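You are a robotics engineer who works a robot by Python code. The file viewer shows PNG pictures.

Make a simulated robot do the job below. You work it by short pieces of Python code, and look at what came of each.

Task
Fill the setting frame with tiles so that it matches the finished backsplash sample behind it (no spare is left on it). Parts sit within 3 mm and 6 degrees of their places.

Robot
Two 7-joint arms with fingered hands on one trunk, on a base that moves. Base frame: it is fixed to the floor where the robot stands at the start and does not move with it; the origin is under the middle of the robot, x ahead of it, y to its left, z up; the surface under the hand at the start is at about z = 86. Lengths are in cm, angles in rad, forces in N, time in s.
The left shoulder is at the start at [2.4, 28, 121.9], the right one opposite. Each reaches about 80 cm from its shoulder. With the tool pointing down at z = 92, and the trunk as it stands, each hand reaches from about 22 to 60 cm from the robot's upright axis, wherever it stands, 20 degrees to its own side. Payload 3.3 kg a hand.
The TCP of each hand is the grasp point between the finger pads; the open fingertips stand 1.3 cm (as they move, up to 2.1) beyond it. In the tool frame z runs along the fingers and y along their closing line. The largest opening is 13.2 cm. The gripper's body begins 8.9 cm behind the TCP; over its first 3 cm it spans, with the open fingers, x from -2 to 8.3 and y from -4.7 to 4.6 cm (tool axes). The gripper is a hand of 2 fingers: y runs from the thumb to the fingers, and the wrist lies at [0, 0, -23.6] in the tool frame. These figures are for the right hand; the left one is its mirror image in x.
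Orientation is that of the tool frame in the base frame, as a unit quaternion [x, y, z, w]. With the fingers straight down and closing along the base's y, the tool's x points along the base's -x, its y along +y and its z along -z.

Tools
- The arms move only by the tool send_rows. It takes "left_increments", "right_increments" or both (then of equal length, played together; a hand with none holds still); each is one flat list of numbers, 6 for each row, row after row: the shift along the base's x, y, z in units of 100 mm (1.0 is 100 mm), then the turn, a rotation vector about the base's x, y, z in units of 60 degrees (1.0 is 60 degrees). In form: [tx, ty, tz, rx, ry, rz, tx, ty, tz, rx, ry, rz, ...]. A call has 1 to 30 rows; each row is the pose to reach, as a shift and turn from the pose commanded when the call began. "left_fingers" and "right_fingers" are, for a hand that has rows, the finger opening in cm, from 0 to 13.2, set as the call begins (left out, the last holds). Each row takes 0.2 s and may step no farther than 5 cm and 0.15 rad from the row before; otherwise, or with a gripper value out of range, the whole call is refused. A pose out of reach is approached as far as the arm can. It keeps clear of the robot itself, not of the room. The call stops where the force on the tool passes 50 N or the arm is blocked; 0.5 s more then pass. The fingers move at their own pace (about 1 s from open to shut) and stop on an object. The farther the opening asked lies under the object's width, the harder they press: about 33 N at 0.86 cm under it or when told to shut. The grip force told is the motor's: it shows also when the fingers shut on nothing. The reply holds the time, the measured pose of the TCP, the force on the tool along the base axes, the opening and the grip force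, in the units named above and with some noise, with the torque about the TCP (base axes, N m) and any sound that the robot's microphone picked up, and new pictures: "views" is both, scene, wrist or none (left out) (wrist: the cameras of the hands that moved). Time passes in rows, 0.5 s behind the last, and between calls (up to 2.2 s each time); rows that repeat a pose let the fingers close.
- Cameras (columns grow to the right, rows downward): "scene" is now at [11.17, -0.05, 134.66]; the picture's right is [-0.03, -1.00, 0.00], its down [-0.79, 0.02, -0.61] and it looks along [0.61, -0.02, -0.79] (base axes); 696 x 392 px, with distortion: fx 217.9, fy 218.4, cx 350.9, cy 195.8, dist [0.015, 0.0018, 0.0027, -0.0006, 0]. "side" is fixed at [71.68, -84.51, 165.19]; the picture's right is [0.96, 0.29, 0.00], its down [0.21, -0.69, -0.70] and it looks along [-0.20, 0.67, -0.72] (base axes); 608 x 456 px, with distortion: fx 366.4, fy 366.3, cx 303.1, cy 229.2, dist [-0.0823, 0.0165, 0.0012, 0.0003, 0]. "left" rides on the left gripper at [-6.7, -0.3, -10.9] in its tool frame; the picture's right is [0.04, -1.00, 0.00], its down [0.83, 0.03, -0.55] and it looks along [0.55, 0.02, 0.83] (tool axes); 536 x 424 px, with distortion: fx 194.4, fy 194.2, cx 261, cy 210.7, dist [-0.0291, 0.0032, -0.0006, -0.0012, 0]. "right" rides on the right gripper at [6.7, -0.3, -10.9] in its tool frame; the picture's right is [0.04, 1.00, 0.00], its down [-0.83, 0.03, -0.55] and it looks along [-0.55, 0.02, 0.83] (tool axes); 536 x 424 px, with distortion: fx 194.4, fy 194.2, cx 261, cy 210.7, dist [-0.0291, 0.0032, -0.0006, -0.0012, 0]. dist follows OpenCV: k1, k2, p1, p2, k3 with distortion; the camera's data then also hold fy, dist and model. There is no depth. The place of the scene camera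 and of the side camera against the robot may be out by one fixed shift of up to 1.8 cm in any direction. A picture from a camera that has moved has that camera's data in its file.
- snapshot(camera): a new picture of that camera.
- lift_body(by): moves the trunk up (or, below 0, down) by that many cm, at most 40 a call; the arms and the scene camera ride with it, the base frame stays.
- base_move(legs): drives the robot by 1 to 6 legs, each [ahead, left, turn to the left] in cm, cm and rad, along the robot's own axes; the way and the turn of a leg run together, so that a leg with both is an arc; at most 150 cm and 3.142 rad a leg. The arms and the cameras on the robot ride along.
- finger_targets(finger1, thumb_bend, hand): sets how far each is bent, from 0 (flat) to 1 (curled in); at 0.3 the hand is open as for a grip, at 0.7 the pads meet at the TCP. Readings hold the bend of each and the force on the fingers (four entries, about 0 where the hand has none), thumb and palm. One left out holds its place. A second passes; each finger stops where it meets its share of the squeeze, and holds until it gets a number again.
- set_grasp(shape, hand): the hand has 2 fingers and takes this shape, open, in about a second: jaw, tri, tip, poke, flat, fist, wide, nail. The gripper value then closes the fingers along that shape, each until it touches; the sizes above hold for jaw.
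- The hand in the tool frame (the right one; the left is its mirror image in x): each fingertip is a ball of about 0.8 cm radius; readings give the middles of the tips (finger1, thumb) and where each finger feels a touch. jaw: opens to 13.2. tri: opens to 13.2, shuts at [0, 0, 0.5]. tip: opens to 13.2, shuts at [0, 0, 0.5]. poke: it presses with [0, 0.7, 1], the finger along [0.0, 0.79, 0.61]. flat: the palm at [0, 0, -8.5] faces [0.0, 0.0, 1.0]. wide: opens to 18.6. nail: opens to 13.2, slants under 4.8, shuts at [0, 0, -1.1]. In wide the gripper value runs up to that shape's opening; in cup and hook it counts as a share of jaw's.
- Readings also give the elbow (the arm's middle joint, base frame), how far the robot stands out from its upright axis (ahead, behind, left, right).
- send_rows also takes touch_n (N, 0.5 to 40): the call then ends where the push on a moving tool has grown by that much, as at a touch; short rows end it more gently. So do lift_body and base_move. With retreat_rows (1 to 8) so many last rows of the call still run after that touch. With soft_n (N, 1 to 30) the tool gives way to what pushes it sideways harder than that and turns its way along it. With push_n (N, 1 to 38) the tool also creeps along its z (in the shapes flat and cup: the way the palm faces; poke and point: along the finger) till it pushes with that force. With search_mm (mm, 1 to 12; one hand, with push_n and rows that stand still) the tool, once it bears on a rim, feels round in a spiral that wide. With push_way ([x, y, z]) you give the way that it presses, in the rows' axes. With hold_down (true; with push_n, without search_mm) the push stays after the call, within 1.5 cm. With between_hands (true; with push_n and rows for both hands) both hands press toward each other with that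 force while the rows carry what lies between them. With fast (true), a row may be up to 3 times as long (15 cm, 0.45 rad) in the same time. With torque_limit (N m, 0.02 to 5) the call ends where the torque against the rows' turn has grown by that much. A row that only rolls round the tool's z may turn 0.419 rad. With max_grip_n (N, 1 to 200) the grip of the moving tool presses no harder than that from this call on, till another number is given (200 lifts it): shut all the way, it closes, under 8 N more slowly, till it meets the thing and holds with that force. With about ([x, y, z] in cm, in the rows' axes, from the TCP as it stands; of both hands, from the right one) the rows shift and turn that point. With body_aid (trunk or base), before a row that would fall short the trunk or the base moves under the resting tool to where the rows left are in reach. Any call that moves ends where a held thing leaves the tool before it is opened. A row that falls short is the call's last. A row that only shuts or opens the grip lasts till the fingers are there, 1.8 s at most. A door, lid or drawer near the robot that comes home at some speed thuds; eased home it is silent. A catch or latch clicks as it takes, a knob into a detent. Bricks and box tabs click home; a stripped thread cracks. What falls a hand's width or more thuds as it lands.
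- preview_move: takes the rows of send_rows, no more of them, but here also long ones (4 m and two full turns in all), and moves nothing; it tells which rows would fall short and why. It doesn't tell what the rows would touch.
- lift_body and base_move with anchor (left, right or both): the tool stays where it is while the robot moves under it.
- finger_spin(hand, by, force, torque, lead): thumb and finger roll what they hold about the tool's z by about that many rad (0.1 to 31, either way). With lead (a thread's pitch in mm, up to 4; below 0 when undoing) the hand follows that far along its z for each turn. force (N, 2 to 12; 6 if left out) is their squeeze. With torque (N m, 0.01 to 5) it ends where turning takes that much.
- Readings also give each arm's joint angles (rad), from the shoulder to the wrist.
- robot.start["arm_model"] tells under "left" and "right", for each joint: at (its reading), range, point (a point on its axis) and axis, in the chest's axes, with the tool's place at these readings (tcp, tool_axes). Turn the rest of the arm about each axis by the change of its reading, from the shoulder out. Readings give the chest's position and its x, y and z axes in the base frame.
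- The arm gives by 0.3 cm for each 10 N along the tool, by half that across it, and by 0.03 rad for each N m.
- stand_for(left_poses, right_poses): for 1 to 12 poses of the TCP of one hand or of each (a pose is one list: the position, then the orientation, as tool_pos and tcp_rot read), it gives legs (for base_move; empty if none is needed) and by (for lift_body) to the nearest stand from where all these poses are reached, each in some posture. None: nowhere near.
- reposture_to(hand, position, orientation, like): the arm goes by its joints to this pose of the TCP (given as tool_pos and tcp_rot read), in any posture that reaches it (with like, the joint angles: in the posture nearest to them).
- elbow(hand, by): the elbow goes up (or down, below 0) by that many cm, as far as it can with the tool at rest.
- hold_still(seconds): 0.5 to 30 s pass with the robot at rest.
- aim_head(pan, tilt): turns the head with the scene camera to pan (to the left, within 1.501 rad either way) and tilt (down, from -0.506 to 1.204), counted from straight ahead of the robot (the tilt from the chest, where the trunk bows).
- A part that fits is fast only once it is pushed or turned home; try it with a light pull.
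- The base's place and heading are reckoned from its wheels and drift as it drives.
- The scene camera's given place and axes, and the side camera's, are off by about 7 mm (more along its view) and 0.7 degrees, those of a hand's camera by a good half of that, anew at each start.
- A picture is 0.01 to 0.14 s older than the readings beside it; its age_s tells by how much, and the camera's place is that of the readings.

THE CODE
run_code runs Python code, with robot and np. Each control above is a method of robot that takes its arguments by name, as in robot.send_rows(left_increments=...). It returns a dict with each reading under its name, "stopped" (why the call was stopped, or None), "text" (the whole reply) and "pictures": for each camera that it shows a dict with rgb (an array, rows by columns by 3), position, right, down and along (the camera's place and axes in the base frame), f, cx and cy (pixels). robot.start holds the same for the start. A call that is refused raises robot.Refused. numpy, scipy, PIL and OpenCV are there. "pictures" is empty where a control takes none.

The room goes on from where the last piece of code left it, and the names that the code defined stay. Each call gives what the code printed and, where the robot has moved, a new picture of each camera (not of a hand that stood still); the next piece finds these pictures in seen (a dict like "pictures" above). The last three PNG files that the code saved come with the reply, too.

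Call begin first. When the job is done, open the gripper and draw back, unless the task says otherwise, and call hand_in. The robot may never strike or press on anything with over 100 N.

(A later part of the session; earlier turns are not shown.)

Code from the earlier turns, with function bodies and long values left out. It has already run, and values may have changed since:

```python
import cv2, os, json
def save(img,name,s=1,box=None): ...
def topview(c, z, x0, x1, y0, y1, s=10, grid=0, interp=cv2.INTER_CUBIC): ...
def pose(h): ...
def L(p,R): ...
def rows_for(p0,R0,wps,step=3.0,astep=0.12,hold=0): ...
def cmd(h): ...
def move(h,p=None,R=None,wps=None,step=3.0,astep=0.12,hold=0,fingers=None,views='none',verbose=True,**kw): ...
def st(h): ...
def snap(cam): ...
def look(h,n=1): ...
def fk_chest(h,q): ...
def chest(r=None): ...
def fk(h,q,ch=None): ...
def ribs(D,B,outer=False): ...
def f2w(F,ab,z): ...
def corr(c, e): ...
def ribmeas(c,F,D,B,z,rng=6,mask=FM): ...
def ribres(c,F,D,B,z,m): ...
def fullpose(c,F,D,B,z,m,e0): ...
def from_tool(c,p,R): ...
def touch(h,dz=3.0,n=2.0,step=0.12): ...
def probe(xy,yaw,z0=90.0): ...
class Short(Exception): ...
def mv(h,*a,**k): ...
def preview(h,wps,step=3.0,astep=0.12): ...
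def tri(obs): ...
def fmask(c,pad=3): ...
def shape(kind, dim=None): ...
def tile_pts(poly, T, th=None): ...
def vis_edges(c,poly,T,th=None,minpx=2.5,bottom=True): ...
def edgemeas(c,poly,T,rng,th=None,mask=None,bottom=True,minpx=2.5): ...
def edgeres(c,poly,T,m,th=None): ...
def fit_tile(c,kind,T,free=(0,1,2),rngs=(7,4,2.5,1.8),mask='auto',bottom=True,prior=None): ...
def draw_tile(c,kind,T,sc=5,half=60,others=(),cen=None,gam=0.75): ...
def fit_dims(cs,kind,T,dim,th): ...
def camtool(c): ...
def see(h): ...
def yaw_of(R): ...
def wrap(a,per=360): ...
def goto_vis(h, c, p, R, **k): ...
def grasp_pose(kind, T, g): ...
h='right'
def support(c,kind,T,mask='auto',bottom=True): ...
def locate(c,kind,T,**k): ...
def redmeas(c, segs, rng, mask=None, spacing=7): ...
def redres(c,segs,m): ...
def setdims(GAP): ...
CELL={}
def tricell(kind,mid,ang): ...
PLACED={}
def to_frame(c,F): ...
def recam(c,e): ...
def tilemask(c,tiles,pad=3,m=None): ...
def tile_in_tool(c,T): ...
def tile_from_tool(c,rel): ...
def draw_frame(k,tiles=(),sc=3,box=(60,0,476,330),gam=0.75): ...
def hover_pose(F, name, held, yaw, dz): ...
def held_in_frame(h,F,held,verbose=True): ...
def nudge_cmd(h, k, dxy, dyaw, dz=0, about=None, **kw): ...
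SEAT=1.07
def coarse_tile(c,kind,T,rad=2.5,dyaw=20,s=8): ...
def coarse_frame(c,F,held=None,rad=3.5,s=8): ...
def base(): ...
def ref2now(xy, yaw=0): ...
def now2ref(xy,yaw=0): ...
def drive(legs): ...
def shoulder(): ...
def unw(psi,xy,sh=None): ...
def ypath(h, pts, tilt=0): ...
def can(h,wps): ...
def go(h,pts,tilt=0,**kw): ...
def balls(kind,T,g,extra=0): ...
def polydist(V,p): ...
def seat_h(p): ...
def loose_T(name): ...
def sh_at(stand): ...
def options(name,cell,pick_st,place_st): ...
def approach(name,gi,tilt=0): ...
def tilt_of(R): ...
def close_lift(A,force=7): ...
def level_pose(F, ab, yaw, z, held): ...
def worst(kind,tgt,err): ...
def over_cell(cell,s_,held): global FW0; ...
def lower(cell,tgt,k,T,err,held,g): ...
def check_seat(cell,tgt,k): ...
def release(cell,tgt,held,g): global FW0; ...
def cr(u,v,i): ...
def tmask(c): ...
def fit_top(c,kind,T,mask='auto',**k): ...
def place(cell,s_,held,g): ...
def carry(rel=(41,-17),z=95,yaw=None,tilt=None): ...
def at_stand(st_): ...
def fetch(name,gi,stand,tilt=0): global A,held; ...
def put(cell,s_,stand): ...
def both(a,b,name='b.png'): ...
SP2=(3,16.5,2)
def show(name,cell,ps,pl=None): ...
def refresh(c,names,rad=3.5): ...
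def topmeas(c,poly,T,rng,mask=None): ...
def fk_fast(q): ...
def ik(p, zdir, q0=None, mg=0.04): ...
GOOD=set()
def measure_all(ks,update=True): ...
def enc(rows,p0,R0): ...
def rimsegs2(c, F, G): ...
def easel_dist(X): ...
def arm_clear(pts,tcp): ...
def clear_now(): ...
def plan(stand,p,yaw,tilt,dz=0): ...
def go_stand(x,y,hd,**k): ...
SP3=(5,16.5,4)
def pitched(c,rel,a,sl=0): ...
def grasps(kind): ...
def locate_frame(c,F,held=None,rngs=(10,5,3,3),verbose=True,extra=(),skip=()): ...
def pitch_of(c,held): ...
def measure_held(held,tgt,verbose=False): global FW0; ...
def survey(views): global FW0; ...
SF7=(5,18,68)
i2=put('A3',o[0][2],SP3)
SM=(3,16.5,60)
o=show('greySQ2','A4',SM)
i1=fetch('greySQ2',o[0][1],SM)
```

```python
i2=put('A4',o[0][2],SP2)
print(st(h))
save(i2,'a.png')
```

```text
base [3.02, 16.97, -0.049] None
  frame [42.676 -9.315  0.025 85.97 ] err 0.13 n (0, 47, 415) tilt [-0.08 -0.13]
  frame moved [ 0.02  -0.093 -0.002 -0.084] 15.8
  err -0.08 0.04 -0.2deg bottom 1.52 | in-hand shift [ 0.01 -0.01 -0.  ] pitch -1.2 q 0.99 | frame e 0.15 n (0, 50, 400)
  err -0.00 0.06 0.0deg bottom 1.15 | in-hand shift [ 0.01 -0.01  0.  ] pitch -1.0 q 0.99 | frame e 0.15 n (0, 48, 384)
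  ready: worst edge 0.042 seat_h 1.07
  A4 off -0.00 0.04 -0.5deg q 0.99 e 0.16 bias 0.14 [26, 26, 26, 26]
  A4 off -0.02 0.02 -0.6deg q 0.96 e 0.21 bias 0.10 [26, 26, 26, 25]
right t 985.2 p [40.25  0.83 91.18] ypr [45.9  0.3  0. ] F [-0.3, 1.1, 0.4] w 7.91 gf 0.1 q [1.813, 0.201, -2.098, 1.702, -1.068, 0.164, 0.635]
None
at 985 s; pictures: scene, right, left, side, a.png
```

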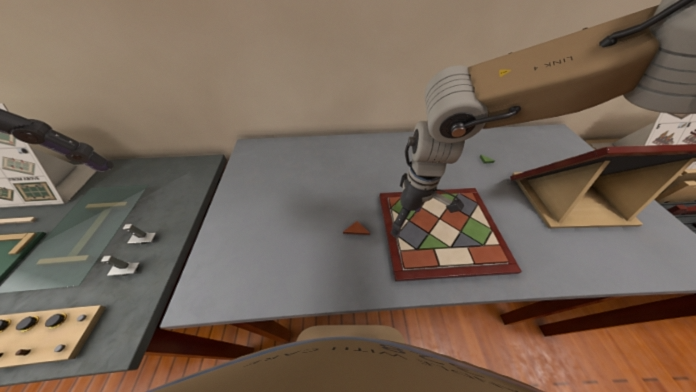

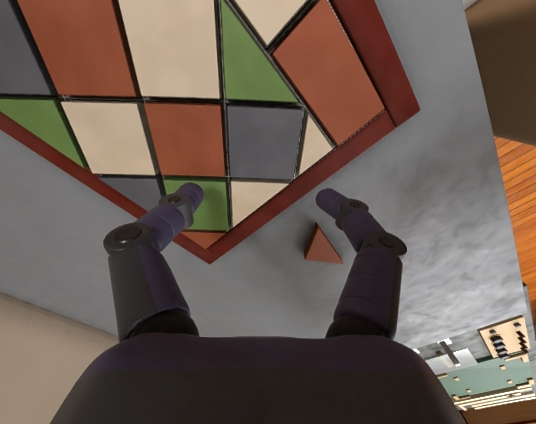

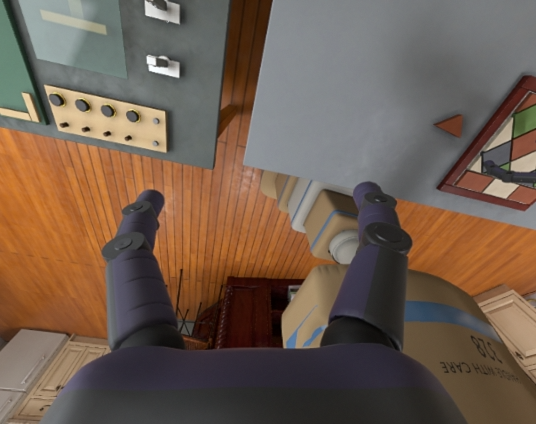

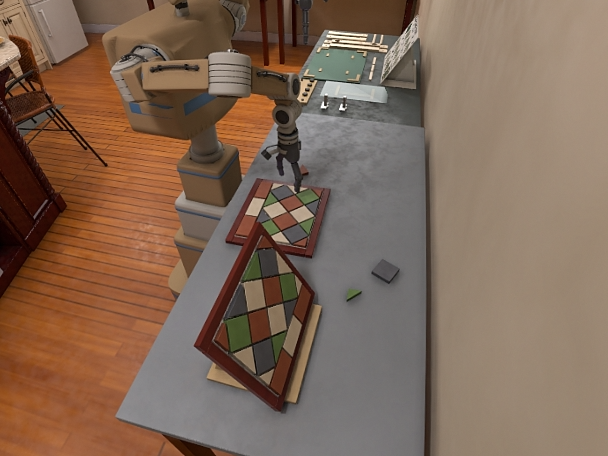

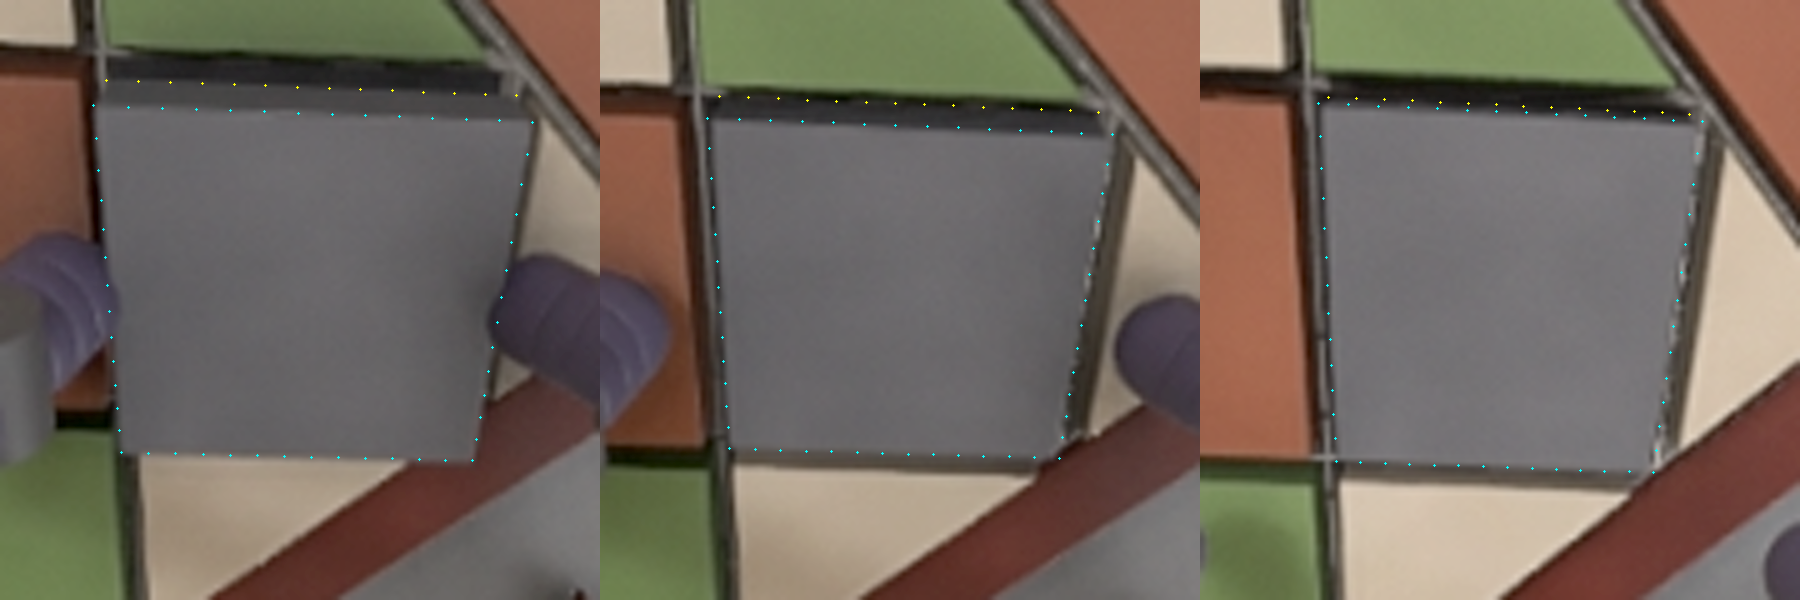

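```python
ks=survey([((-1,4,10),0),((5,-3,9),0),((3,-1,9),90),((0,-3,9),180)])
measure_all(ks)
print(st(h))
ims=[topview(k,SEAT,-16,12,-16,16,18) for k in ks]
save(np.vstack([np.hstack(ims[:2]),np.hstack(ims[2:])]),'a.png')
```

```text
frame [42.27  -9.454  0.024 86.027] err 0.15 n (0, 64, 631) tilt [-0.18 -0.12]
  frame [42.544 -9.503  0.027 86.034] err 0.1 n (0, 55, 516) tilt [-0.36  0.02]
  frame [42.546 -9.271  0.027 86.034] err 0.14 n (0, 61, 598) tilt [-0.11 -0.19]
  frame [42.413 -9.39   0.026 86.023] err 0.14 n (0, 100, 618) tilt [0.13 0.06]
   R2   off  0.02  0.03 (0.3 mm)  -0.1 deg  q 0.99 e 0.09 views 4 | top 1.08 tilt [-0.3 -0.3]
   BR   off  0.01 -0.10 (1.0 mm)  -0.2 deg  q 0.99 e 0.12 views 4 | top 1.07 tilt [-0.4 -0.3]
   cBL  off -0.01 -0.03 (0.4 mm)  -0.3 deg  q 1.00 e 0.16 views 2 | top 0.99 tilt [-0.9 -0.5]
   BL   off  0.04 -0.06 (0.7 mm)   0.0 deg  q 1.00 e 0.13 views 4 | top 1.05 tilt [0.4 1.1]
   TL   off  0.06 -0.08 (1.0 mm)   0.6 deg  q 0.97 e 0.19 views 4 | top 1.07 tilt [-0.2 -0.6]
   SL   off -0.01 -0.01 (0.1 mm)  -0.4 deg  q 1.00 e 0.15 views 4 | top 1.00 tilt [-0.5  0.1]
   cTR  off -0.03 -0.05 (0.6 mm)  -0.2 deg  q 1.00 e 0.19 views 3 | top 1.04 tilt [1.5 2.5]
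   cBR  off -0.03  0.01 (0.3 mm)  -0.7 deg  q 1.00 e 0.16 views 4 | top 1.14 tilt [ 1.7 -1.5]
   SR   off  0.03  0.02 (0.3 mm)   0.2 deg  q 1.00 e 0.11 views 4 | top 1.07 tilt [ 0.5 -0.3]
   cTL  off -0.03 -0.03 (0.4 mm)  -0.2 deg  q 0.99 e 0.19 views 3 | top 0.96 tilt [-2.6 -0.7]
   E2   off  0.01 -0.05 (0.5 mm)  -0.0 deg  q 1.00 e 0.15 views 4 | top 1.09 tilt [-0.   0.6]
   TR   off  0.08 -0.14 (1.6 mm)   0.1 deg  q 1.00 e 0.13 views 4 | top 1.05 tilt [-0.3 -0.1]
   E3   off -0.02 -0.02 (0.2 mm)   0.2 deg  q 1.00 e 0.11 views 4 | top 1.06 tilt [0.3 0.2]
   E1   off -0.01  0.01 (0.1 mm)   0.2 deg  q 1.00 e 0.15 views 2 | top 1.19 tilt [-2.1 -0.5]
   R1   off  0.02 -0.00 (0.2 mm)   0.0 deg  q 1.00 e 0.09 views 4 | top 1.09 tilt [-0.2  0.1]
   A1   off  0.03  0.02 (0.4 mm)  -0.4 deg  q 1.00 e 0.15 views 4 | top 1.06 tilt [-0.4 -0.2]
   A2   off  0.09 -0.02 (0.9 mm)   0.0 deg  q 1.00 e 0.09 views 4 | top 1.10 tilt [-0.3  0.2]
   A6   off  0.07  0.03 (0.7 mm)   0.2 deg  q 0.98 e 0.24 views 4 | top 1.07 tilt [ 0.7 -0.7]
   A5   off  0.01 -0.03 (0.3 mm)   0.1 deg  q 1.00 e 0.09 views 4 | top 1.09 tilt [-0.1  0.1]
   A3   off  0.12 -0.06 (1.3 mm)  -0.1 deg  q 0.90 e 0.24 views 4 | top 1.05 tilt [-0.5 -1.8]
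   A4   off  0.04 -0.01 (0.4 mm)  -0.4 deg  q 0.91 e 0.21 views 4 | top 0.96 tilt [-0.2  0.2]
right t 997.8 p [ 42.33 -12.2   94.91] ypr [-178.5    0.2   -0.2] F [0.2, -0.5, -0.2] w 12.9 gf 0.0 q [1.92, 0.539, -2.166, 1.716, -1.122, 0.227, -2.073]
None
at 998 s; pictures: scene, right, side, a.png
```

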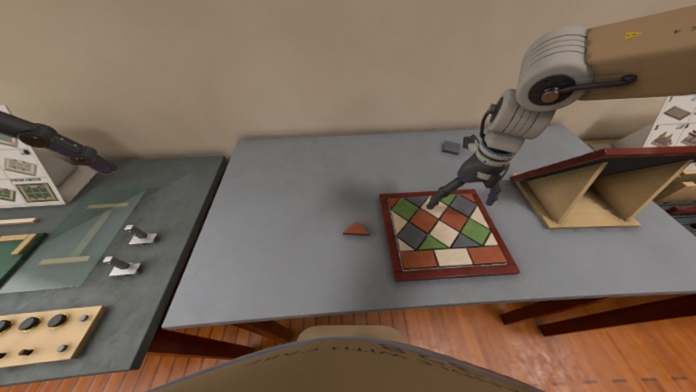

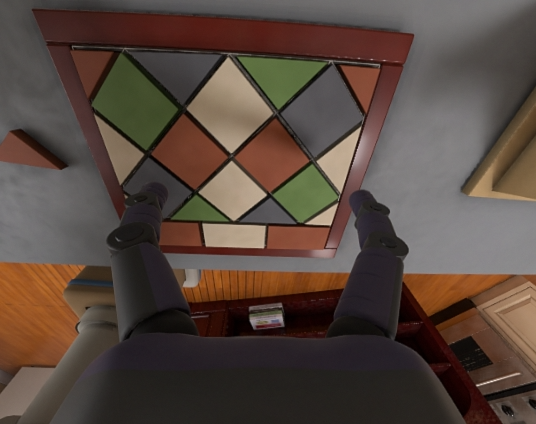

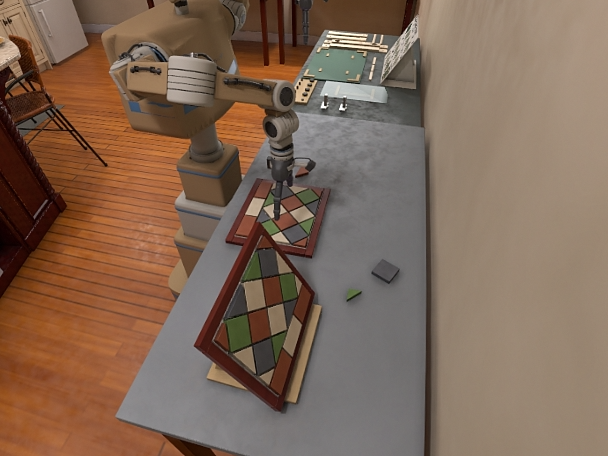

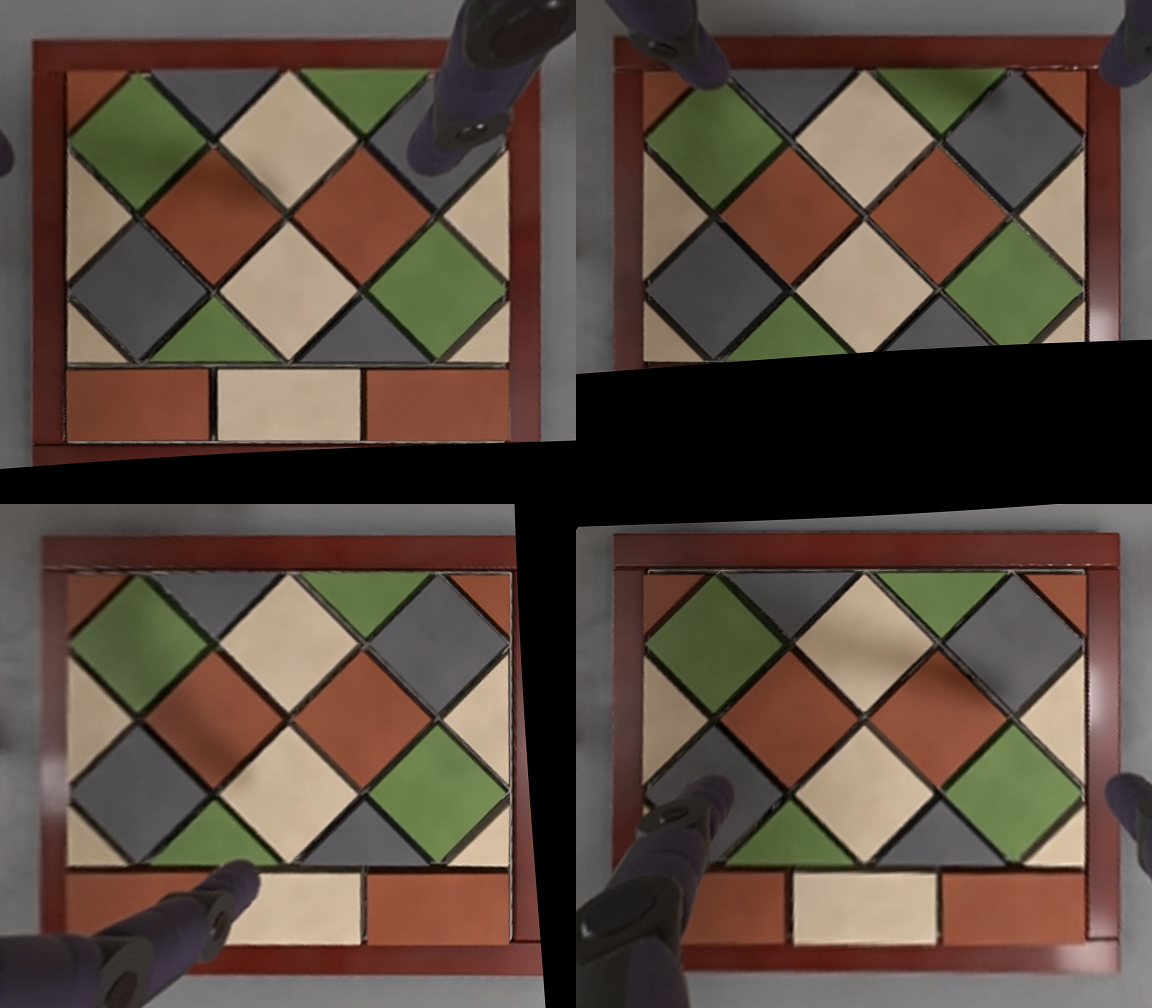

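```python
ks2=survey([((-3,3,9),90),((-6,6,8),0),((-1,9,8),30),((3,7,8),-20)])
measure_all(ks+ks2,update=False)
sd=robot.snapshot(camera='side')['pictures']['side']
im=sd['rgb']
src=np.float32([[195,345],[262,223],[314,291],[281,410]])
dst=np.float32([[20,20],[560,20],[560,470],[20,470]])
Hm=cv2.getPerspectiveTransform(src,dst)
smp=cv2.warpPerspective(im,Hm,(576,504),flags=cv2.INTER_CUBIC)
save(np.hstack([smp,topview(ks2[0],SEAT,-16,12,-16,16,18),topview(ks2[1],SEAT,-16,12,-16,16,18)]),'a.png')
print(st(h))
```

```text
frame [42.469 -9.214  0.024 86.174] err 0.11 n (0, 58, 593) tilt [-0.04 -0.14]
  frame [42.492 -9.336  0.027 86.185] err 0.11 n (0, 101, 557) tilt [-0.29 -0.19]
  frame [42.625 -9.213  0.026 86.032] err 0.12 n (0, 56, 636) tilt [-0.18 -0.13]
  frame [42.449 -9.256  0.026 86.126] err 0.12 n (0, 51, 655) tilt [-0.13  0.03]
   R2   off  0.02  0.03 (0.4 mm)  -0.0 deg  q 1.00 e 0.10 views 8 | top 1.07 tilt [-0.1 -0.3]
   BR   off -0.00 -0.10 (1.0 mm)  -0.2 deg  q 0.97 e 0.23 views 8 | top 1.11 tilt [0.3 0.5]
   cBL  off -0.01 -0.02 (0.2 mm)  -0.4 deg  q 1.00 e 0.21 views 6 | top 1.03 tilt [-0.8  0. ]
   BL   off  0.05 -0.07 (0.9 mm)  -0.0 deg  q 0.95 e 0.16 views 8 | top 1.08 tilt [0.2 0.1]
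   TL   off  0.06 -0.09 (1.1 mm)   0.7 deg  q 0.98 e 0.11 views 7 | top 1.08 tilt [ 0.1 -0.3]
   SL   off -0.02 -0.01 (0.2 mm)  -0.5 deg  q 1.00 e 0.15 views 8 | top 1.02 tilt [-0.4  0. ]
   cTR  off -0.03 -0.05 (0.5 mm)  -0.2 deg  q 0.99 e 0.19 views 4 | top 1.04 tilt [1.4 2.3]
   cBR  off -0.03  0.01 (0.3 mm)  -0.7 deg  q 1.00 e 0.15 views 7 | top 1.14 tilt [ 1.8 -1.2]
   SR   off  0.03  0.02 (0.3 mm)   0.3 deg  q 1.00 e 0.10 views 6 | top 1.07 tilt [ 0.4 -0.3]
   cTL  off -0.04 -0.02 (0.4 mm)  -0.2 deg  q 1.00 e 0.17 views 6 | top 1.00 tilt [-1.8  0.2]
   E2   off  0.01 -0.06 (0.6 mm)  -0.0 deg  q 1.00 e 0.13 views 8 | top 1.09 tilt [0.1 0.3]
   TR   off  0.08 -0.13 (1.6 mm)   0.0 deg  q 1.00 e 0.13 views 7 | top 1.05 tilt [-0.2  0.1]
   E3   off -0.02 -0.01 (0.2 mm)   0.1 deg  q 1.00 e 0.14 views 7 | top 1.06 tilt [ 0.3 -0.1]
   E1   off  0.00  0.02 (0.2 mm)   0.5 deg  q 0.99 e 0.16 views 6 | top 1.03 tilt [-0.3 -0.1]
   R1   off  0.02 -0.01 (0.2 mm)   0.0 deg  q 0.99 e 0.09 views 8 | top 1.08 tilt [0.1 0.1]
   A1   off  0.03  0.02 (0.4 mm)  -0.4 deg  q 1.00 e 0.12 views 8 | top 1.07 tilt [-0.2 -0.3]
   A2   off  0.10 -0.03 (1.0 mm)   0.1 deg  q 1.00 e 0.10 views 7 | top 1.10 tilt [-0.2  0.1]
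   A6   off  0.06  0.02 (0.7 mm)   0.1 deg  q 0.99 e 0.23 views 8 | top 1.06 tilt [ 0.6 -0.4]
   A5   off  0.01 -0.03 (0.4 mm)   0.1 deg  q 1.00 e 0.12 views 8 | top 1.09 tilt [ 0.3 -0.2]
   A3   off  0.11 -0.04 (1.1 mm)  -0.2 deg  q 0.91 e 0.24 views 6 | top 1.03 tilt [-0.2 -0.9]
   A4   off  0.04 -0.01 (0.4 mm)  -0.3 deg  q 0.89 e 0.22 views 8 | top 1.02 tilt [-0.3  0.1]
right t 1010.0 p [45.21 -1.98 93.9 ] ypr [-18.6   0.1   0. ] F [0.0, 1.1, -0.4] w 12.9 gf 0.0 q [1.745, 0.253, -1.932, 1.435, -1.272, 0.199, 1.463]
None
at 1010 s; pictures: scene, right, side, a.png
```

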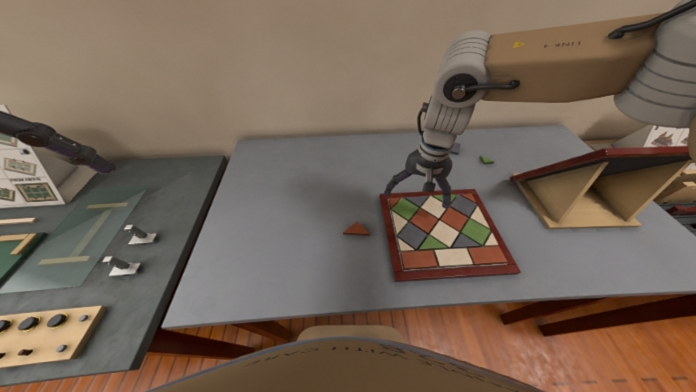

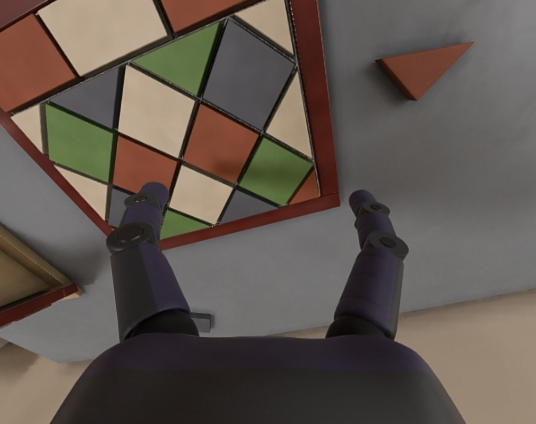

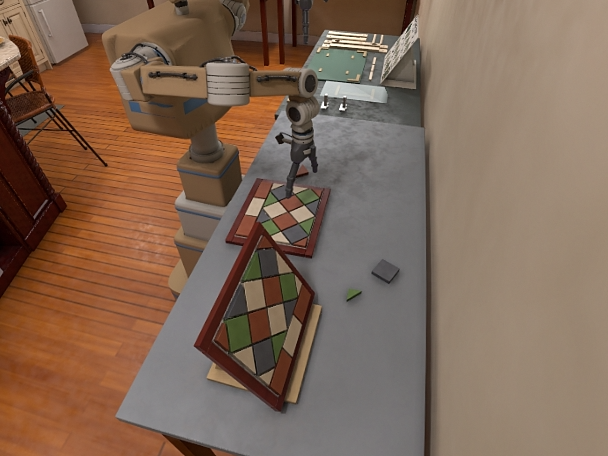

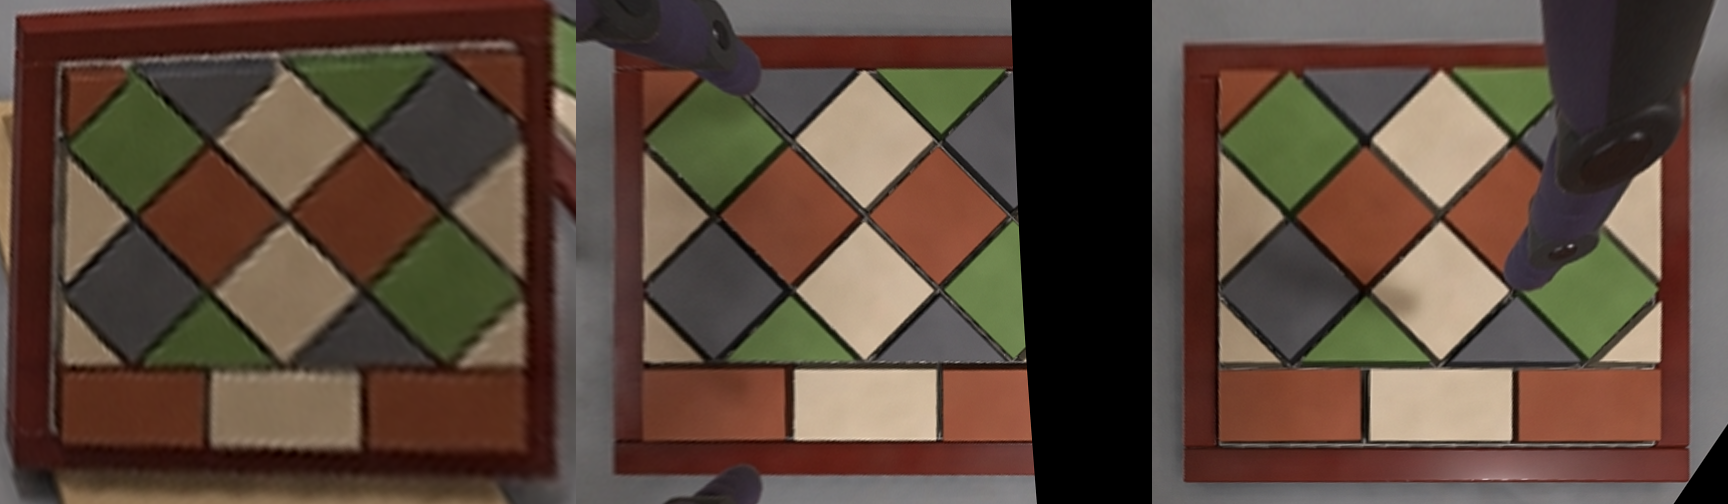

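```python
p0,R0=cmd(h)
go(h,[(np.r_[p0[:2],104],yaw_of(R0)),(np.array([40.,-3.,110.]),0)],0,fingers=13,hold=2)
print(st(h))
r=robot.base_move(legs=[[-15,0,0]])
print(r['stopped']); print(st(h)); print(st('left'))
robot.hold_still(seconds=2)
sd=robot.snapshot(camera='side')['pictures']['side']
save(cv2.resize(sd['rgb'][150:430,180:420],None,fx=3.5,fy=3.5,interpolation=cv2.INTER_CUBIC),'a.png')
```

```text
right t 1012.5 p [ 39.86  -2.72 109.74] ypr [ 0.2 -0.1  0.1] F [-0.3, 1.4, 0.0] w 12.9 gf 0.1 q [2.3, 0.333, -2.044, 1.808, -1.203, 0.6, 1.375]
None
None
right t 1012.5 p [ 39.86  -2.72 109.74] ypr [ 0.2 -0.1  0.1] F [-0.3, 1.4, 0.0] w 12.9 gf 0.1 q [2.3, 0.333, -2.044, 1.808, -1.203, 0.6, 1.375]
None
left t 1012.5 p [ 32.25  53.74 118.48] ypr [16.   0.4  0.1] F [-1.1, 0.6, -0.4] w 13.21 gf 0.1 q [2.965, 0.813, -2.461, 2.091, -1.468, 0.829, -1.909]
None
at 1016 s; pictures: scene, right, left, side, a.png
```

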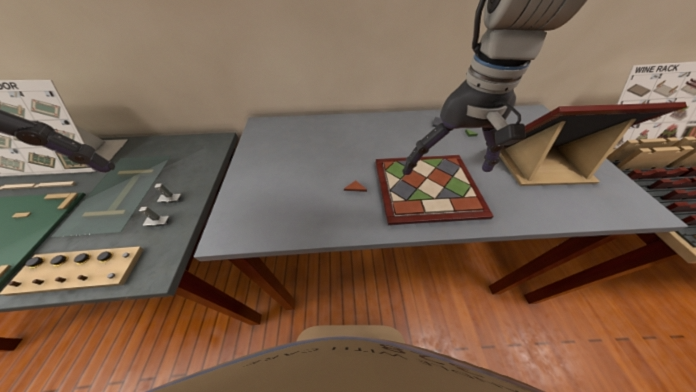

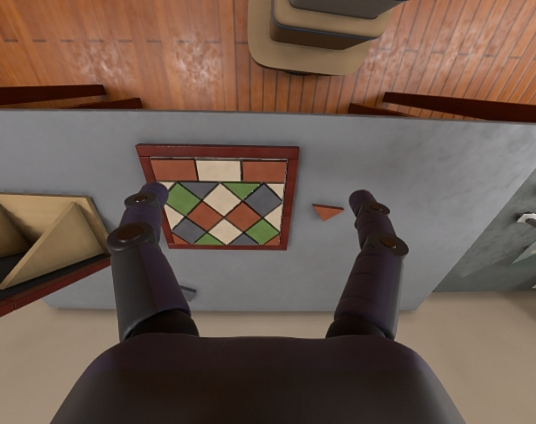

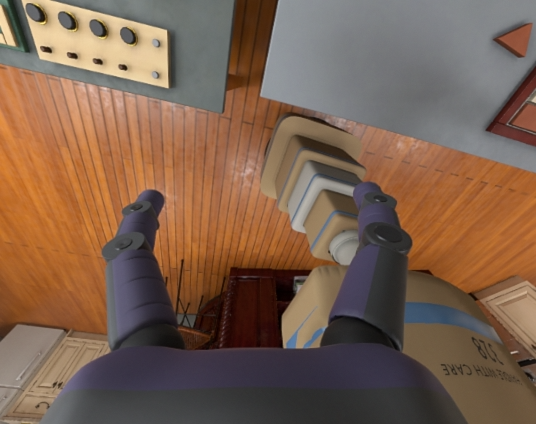

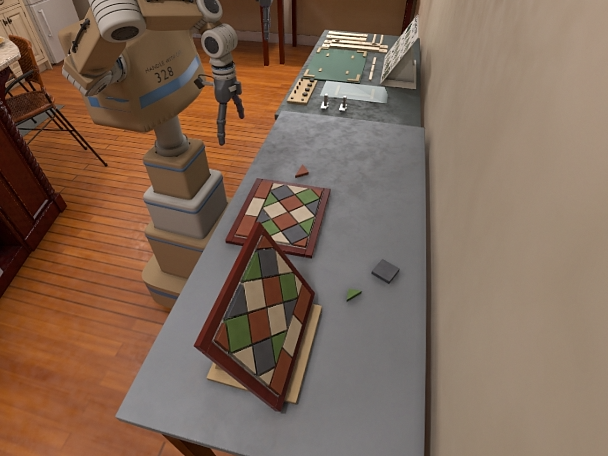

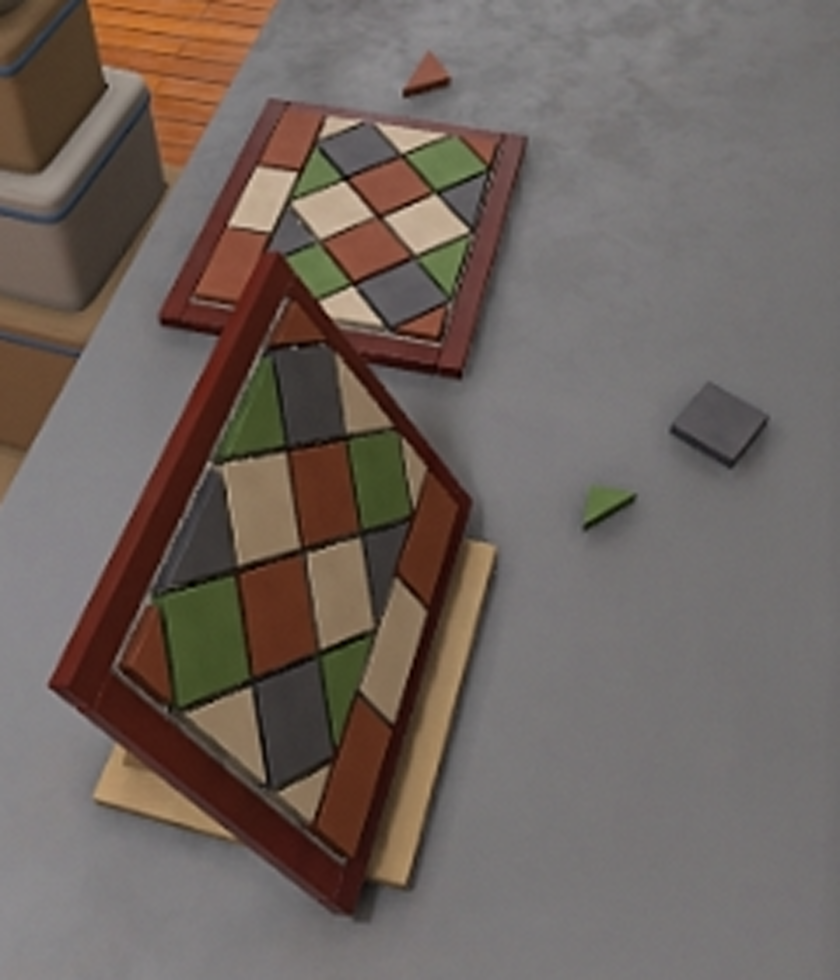

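Request:
hand_in()

```text
Handed in.
```

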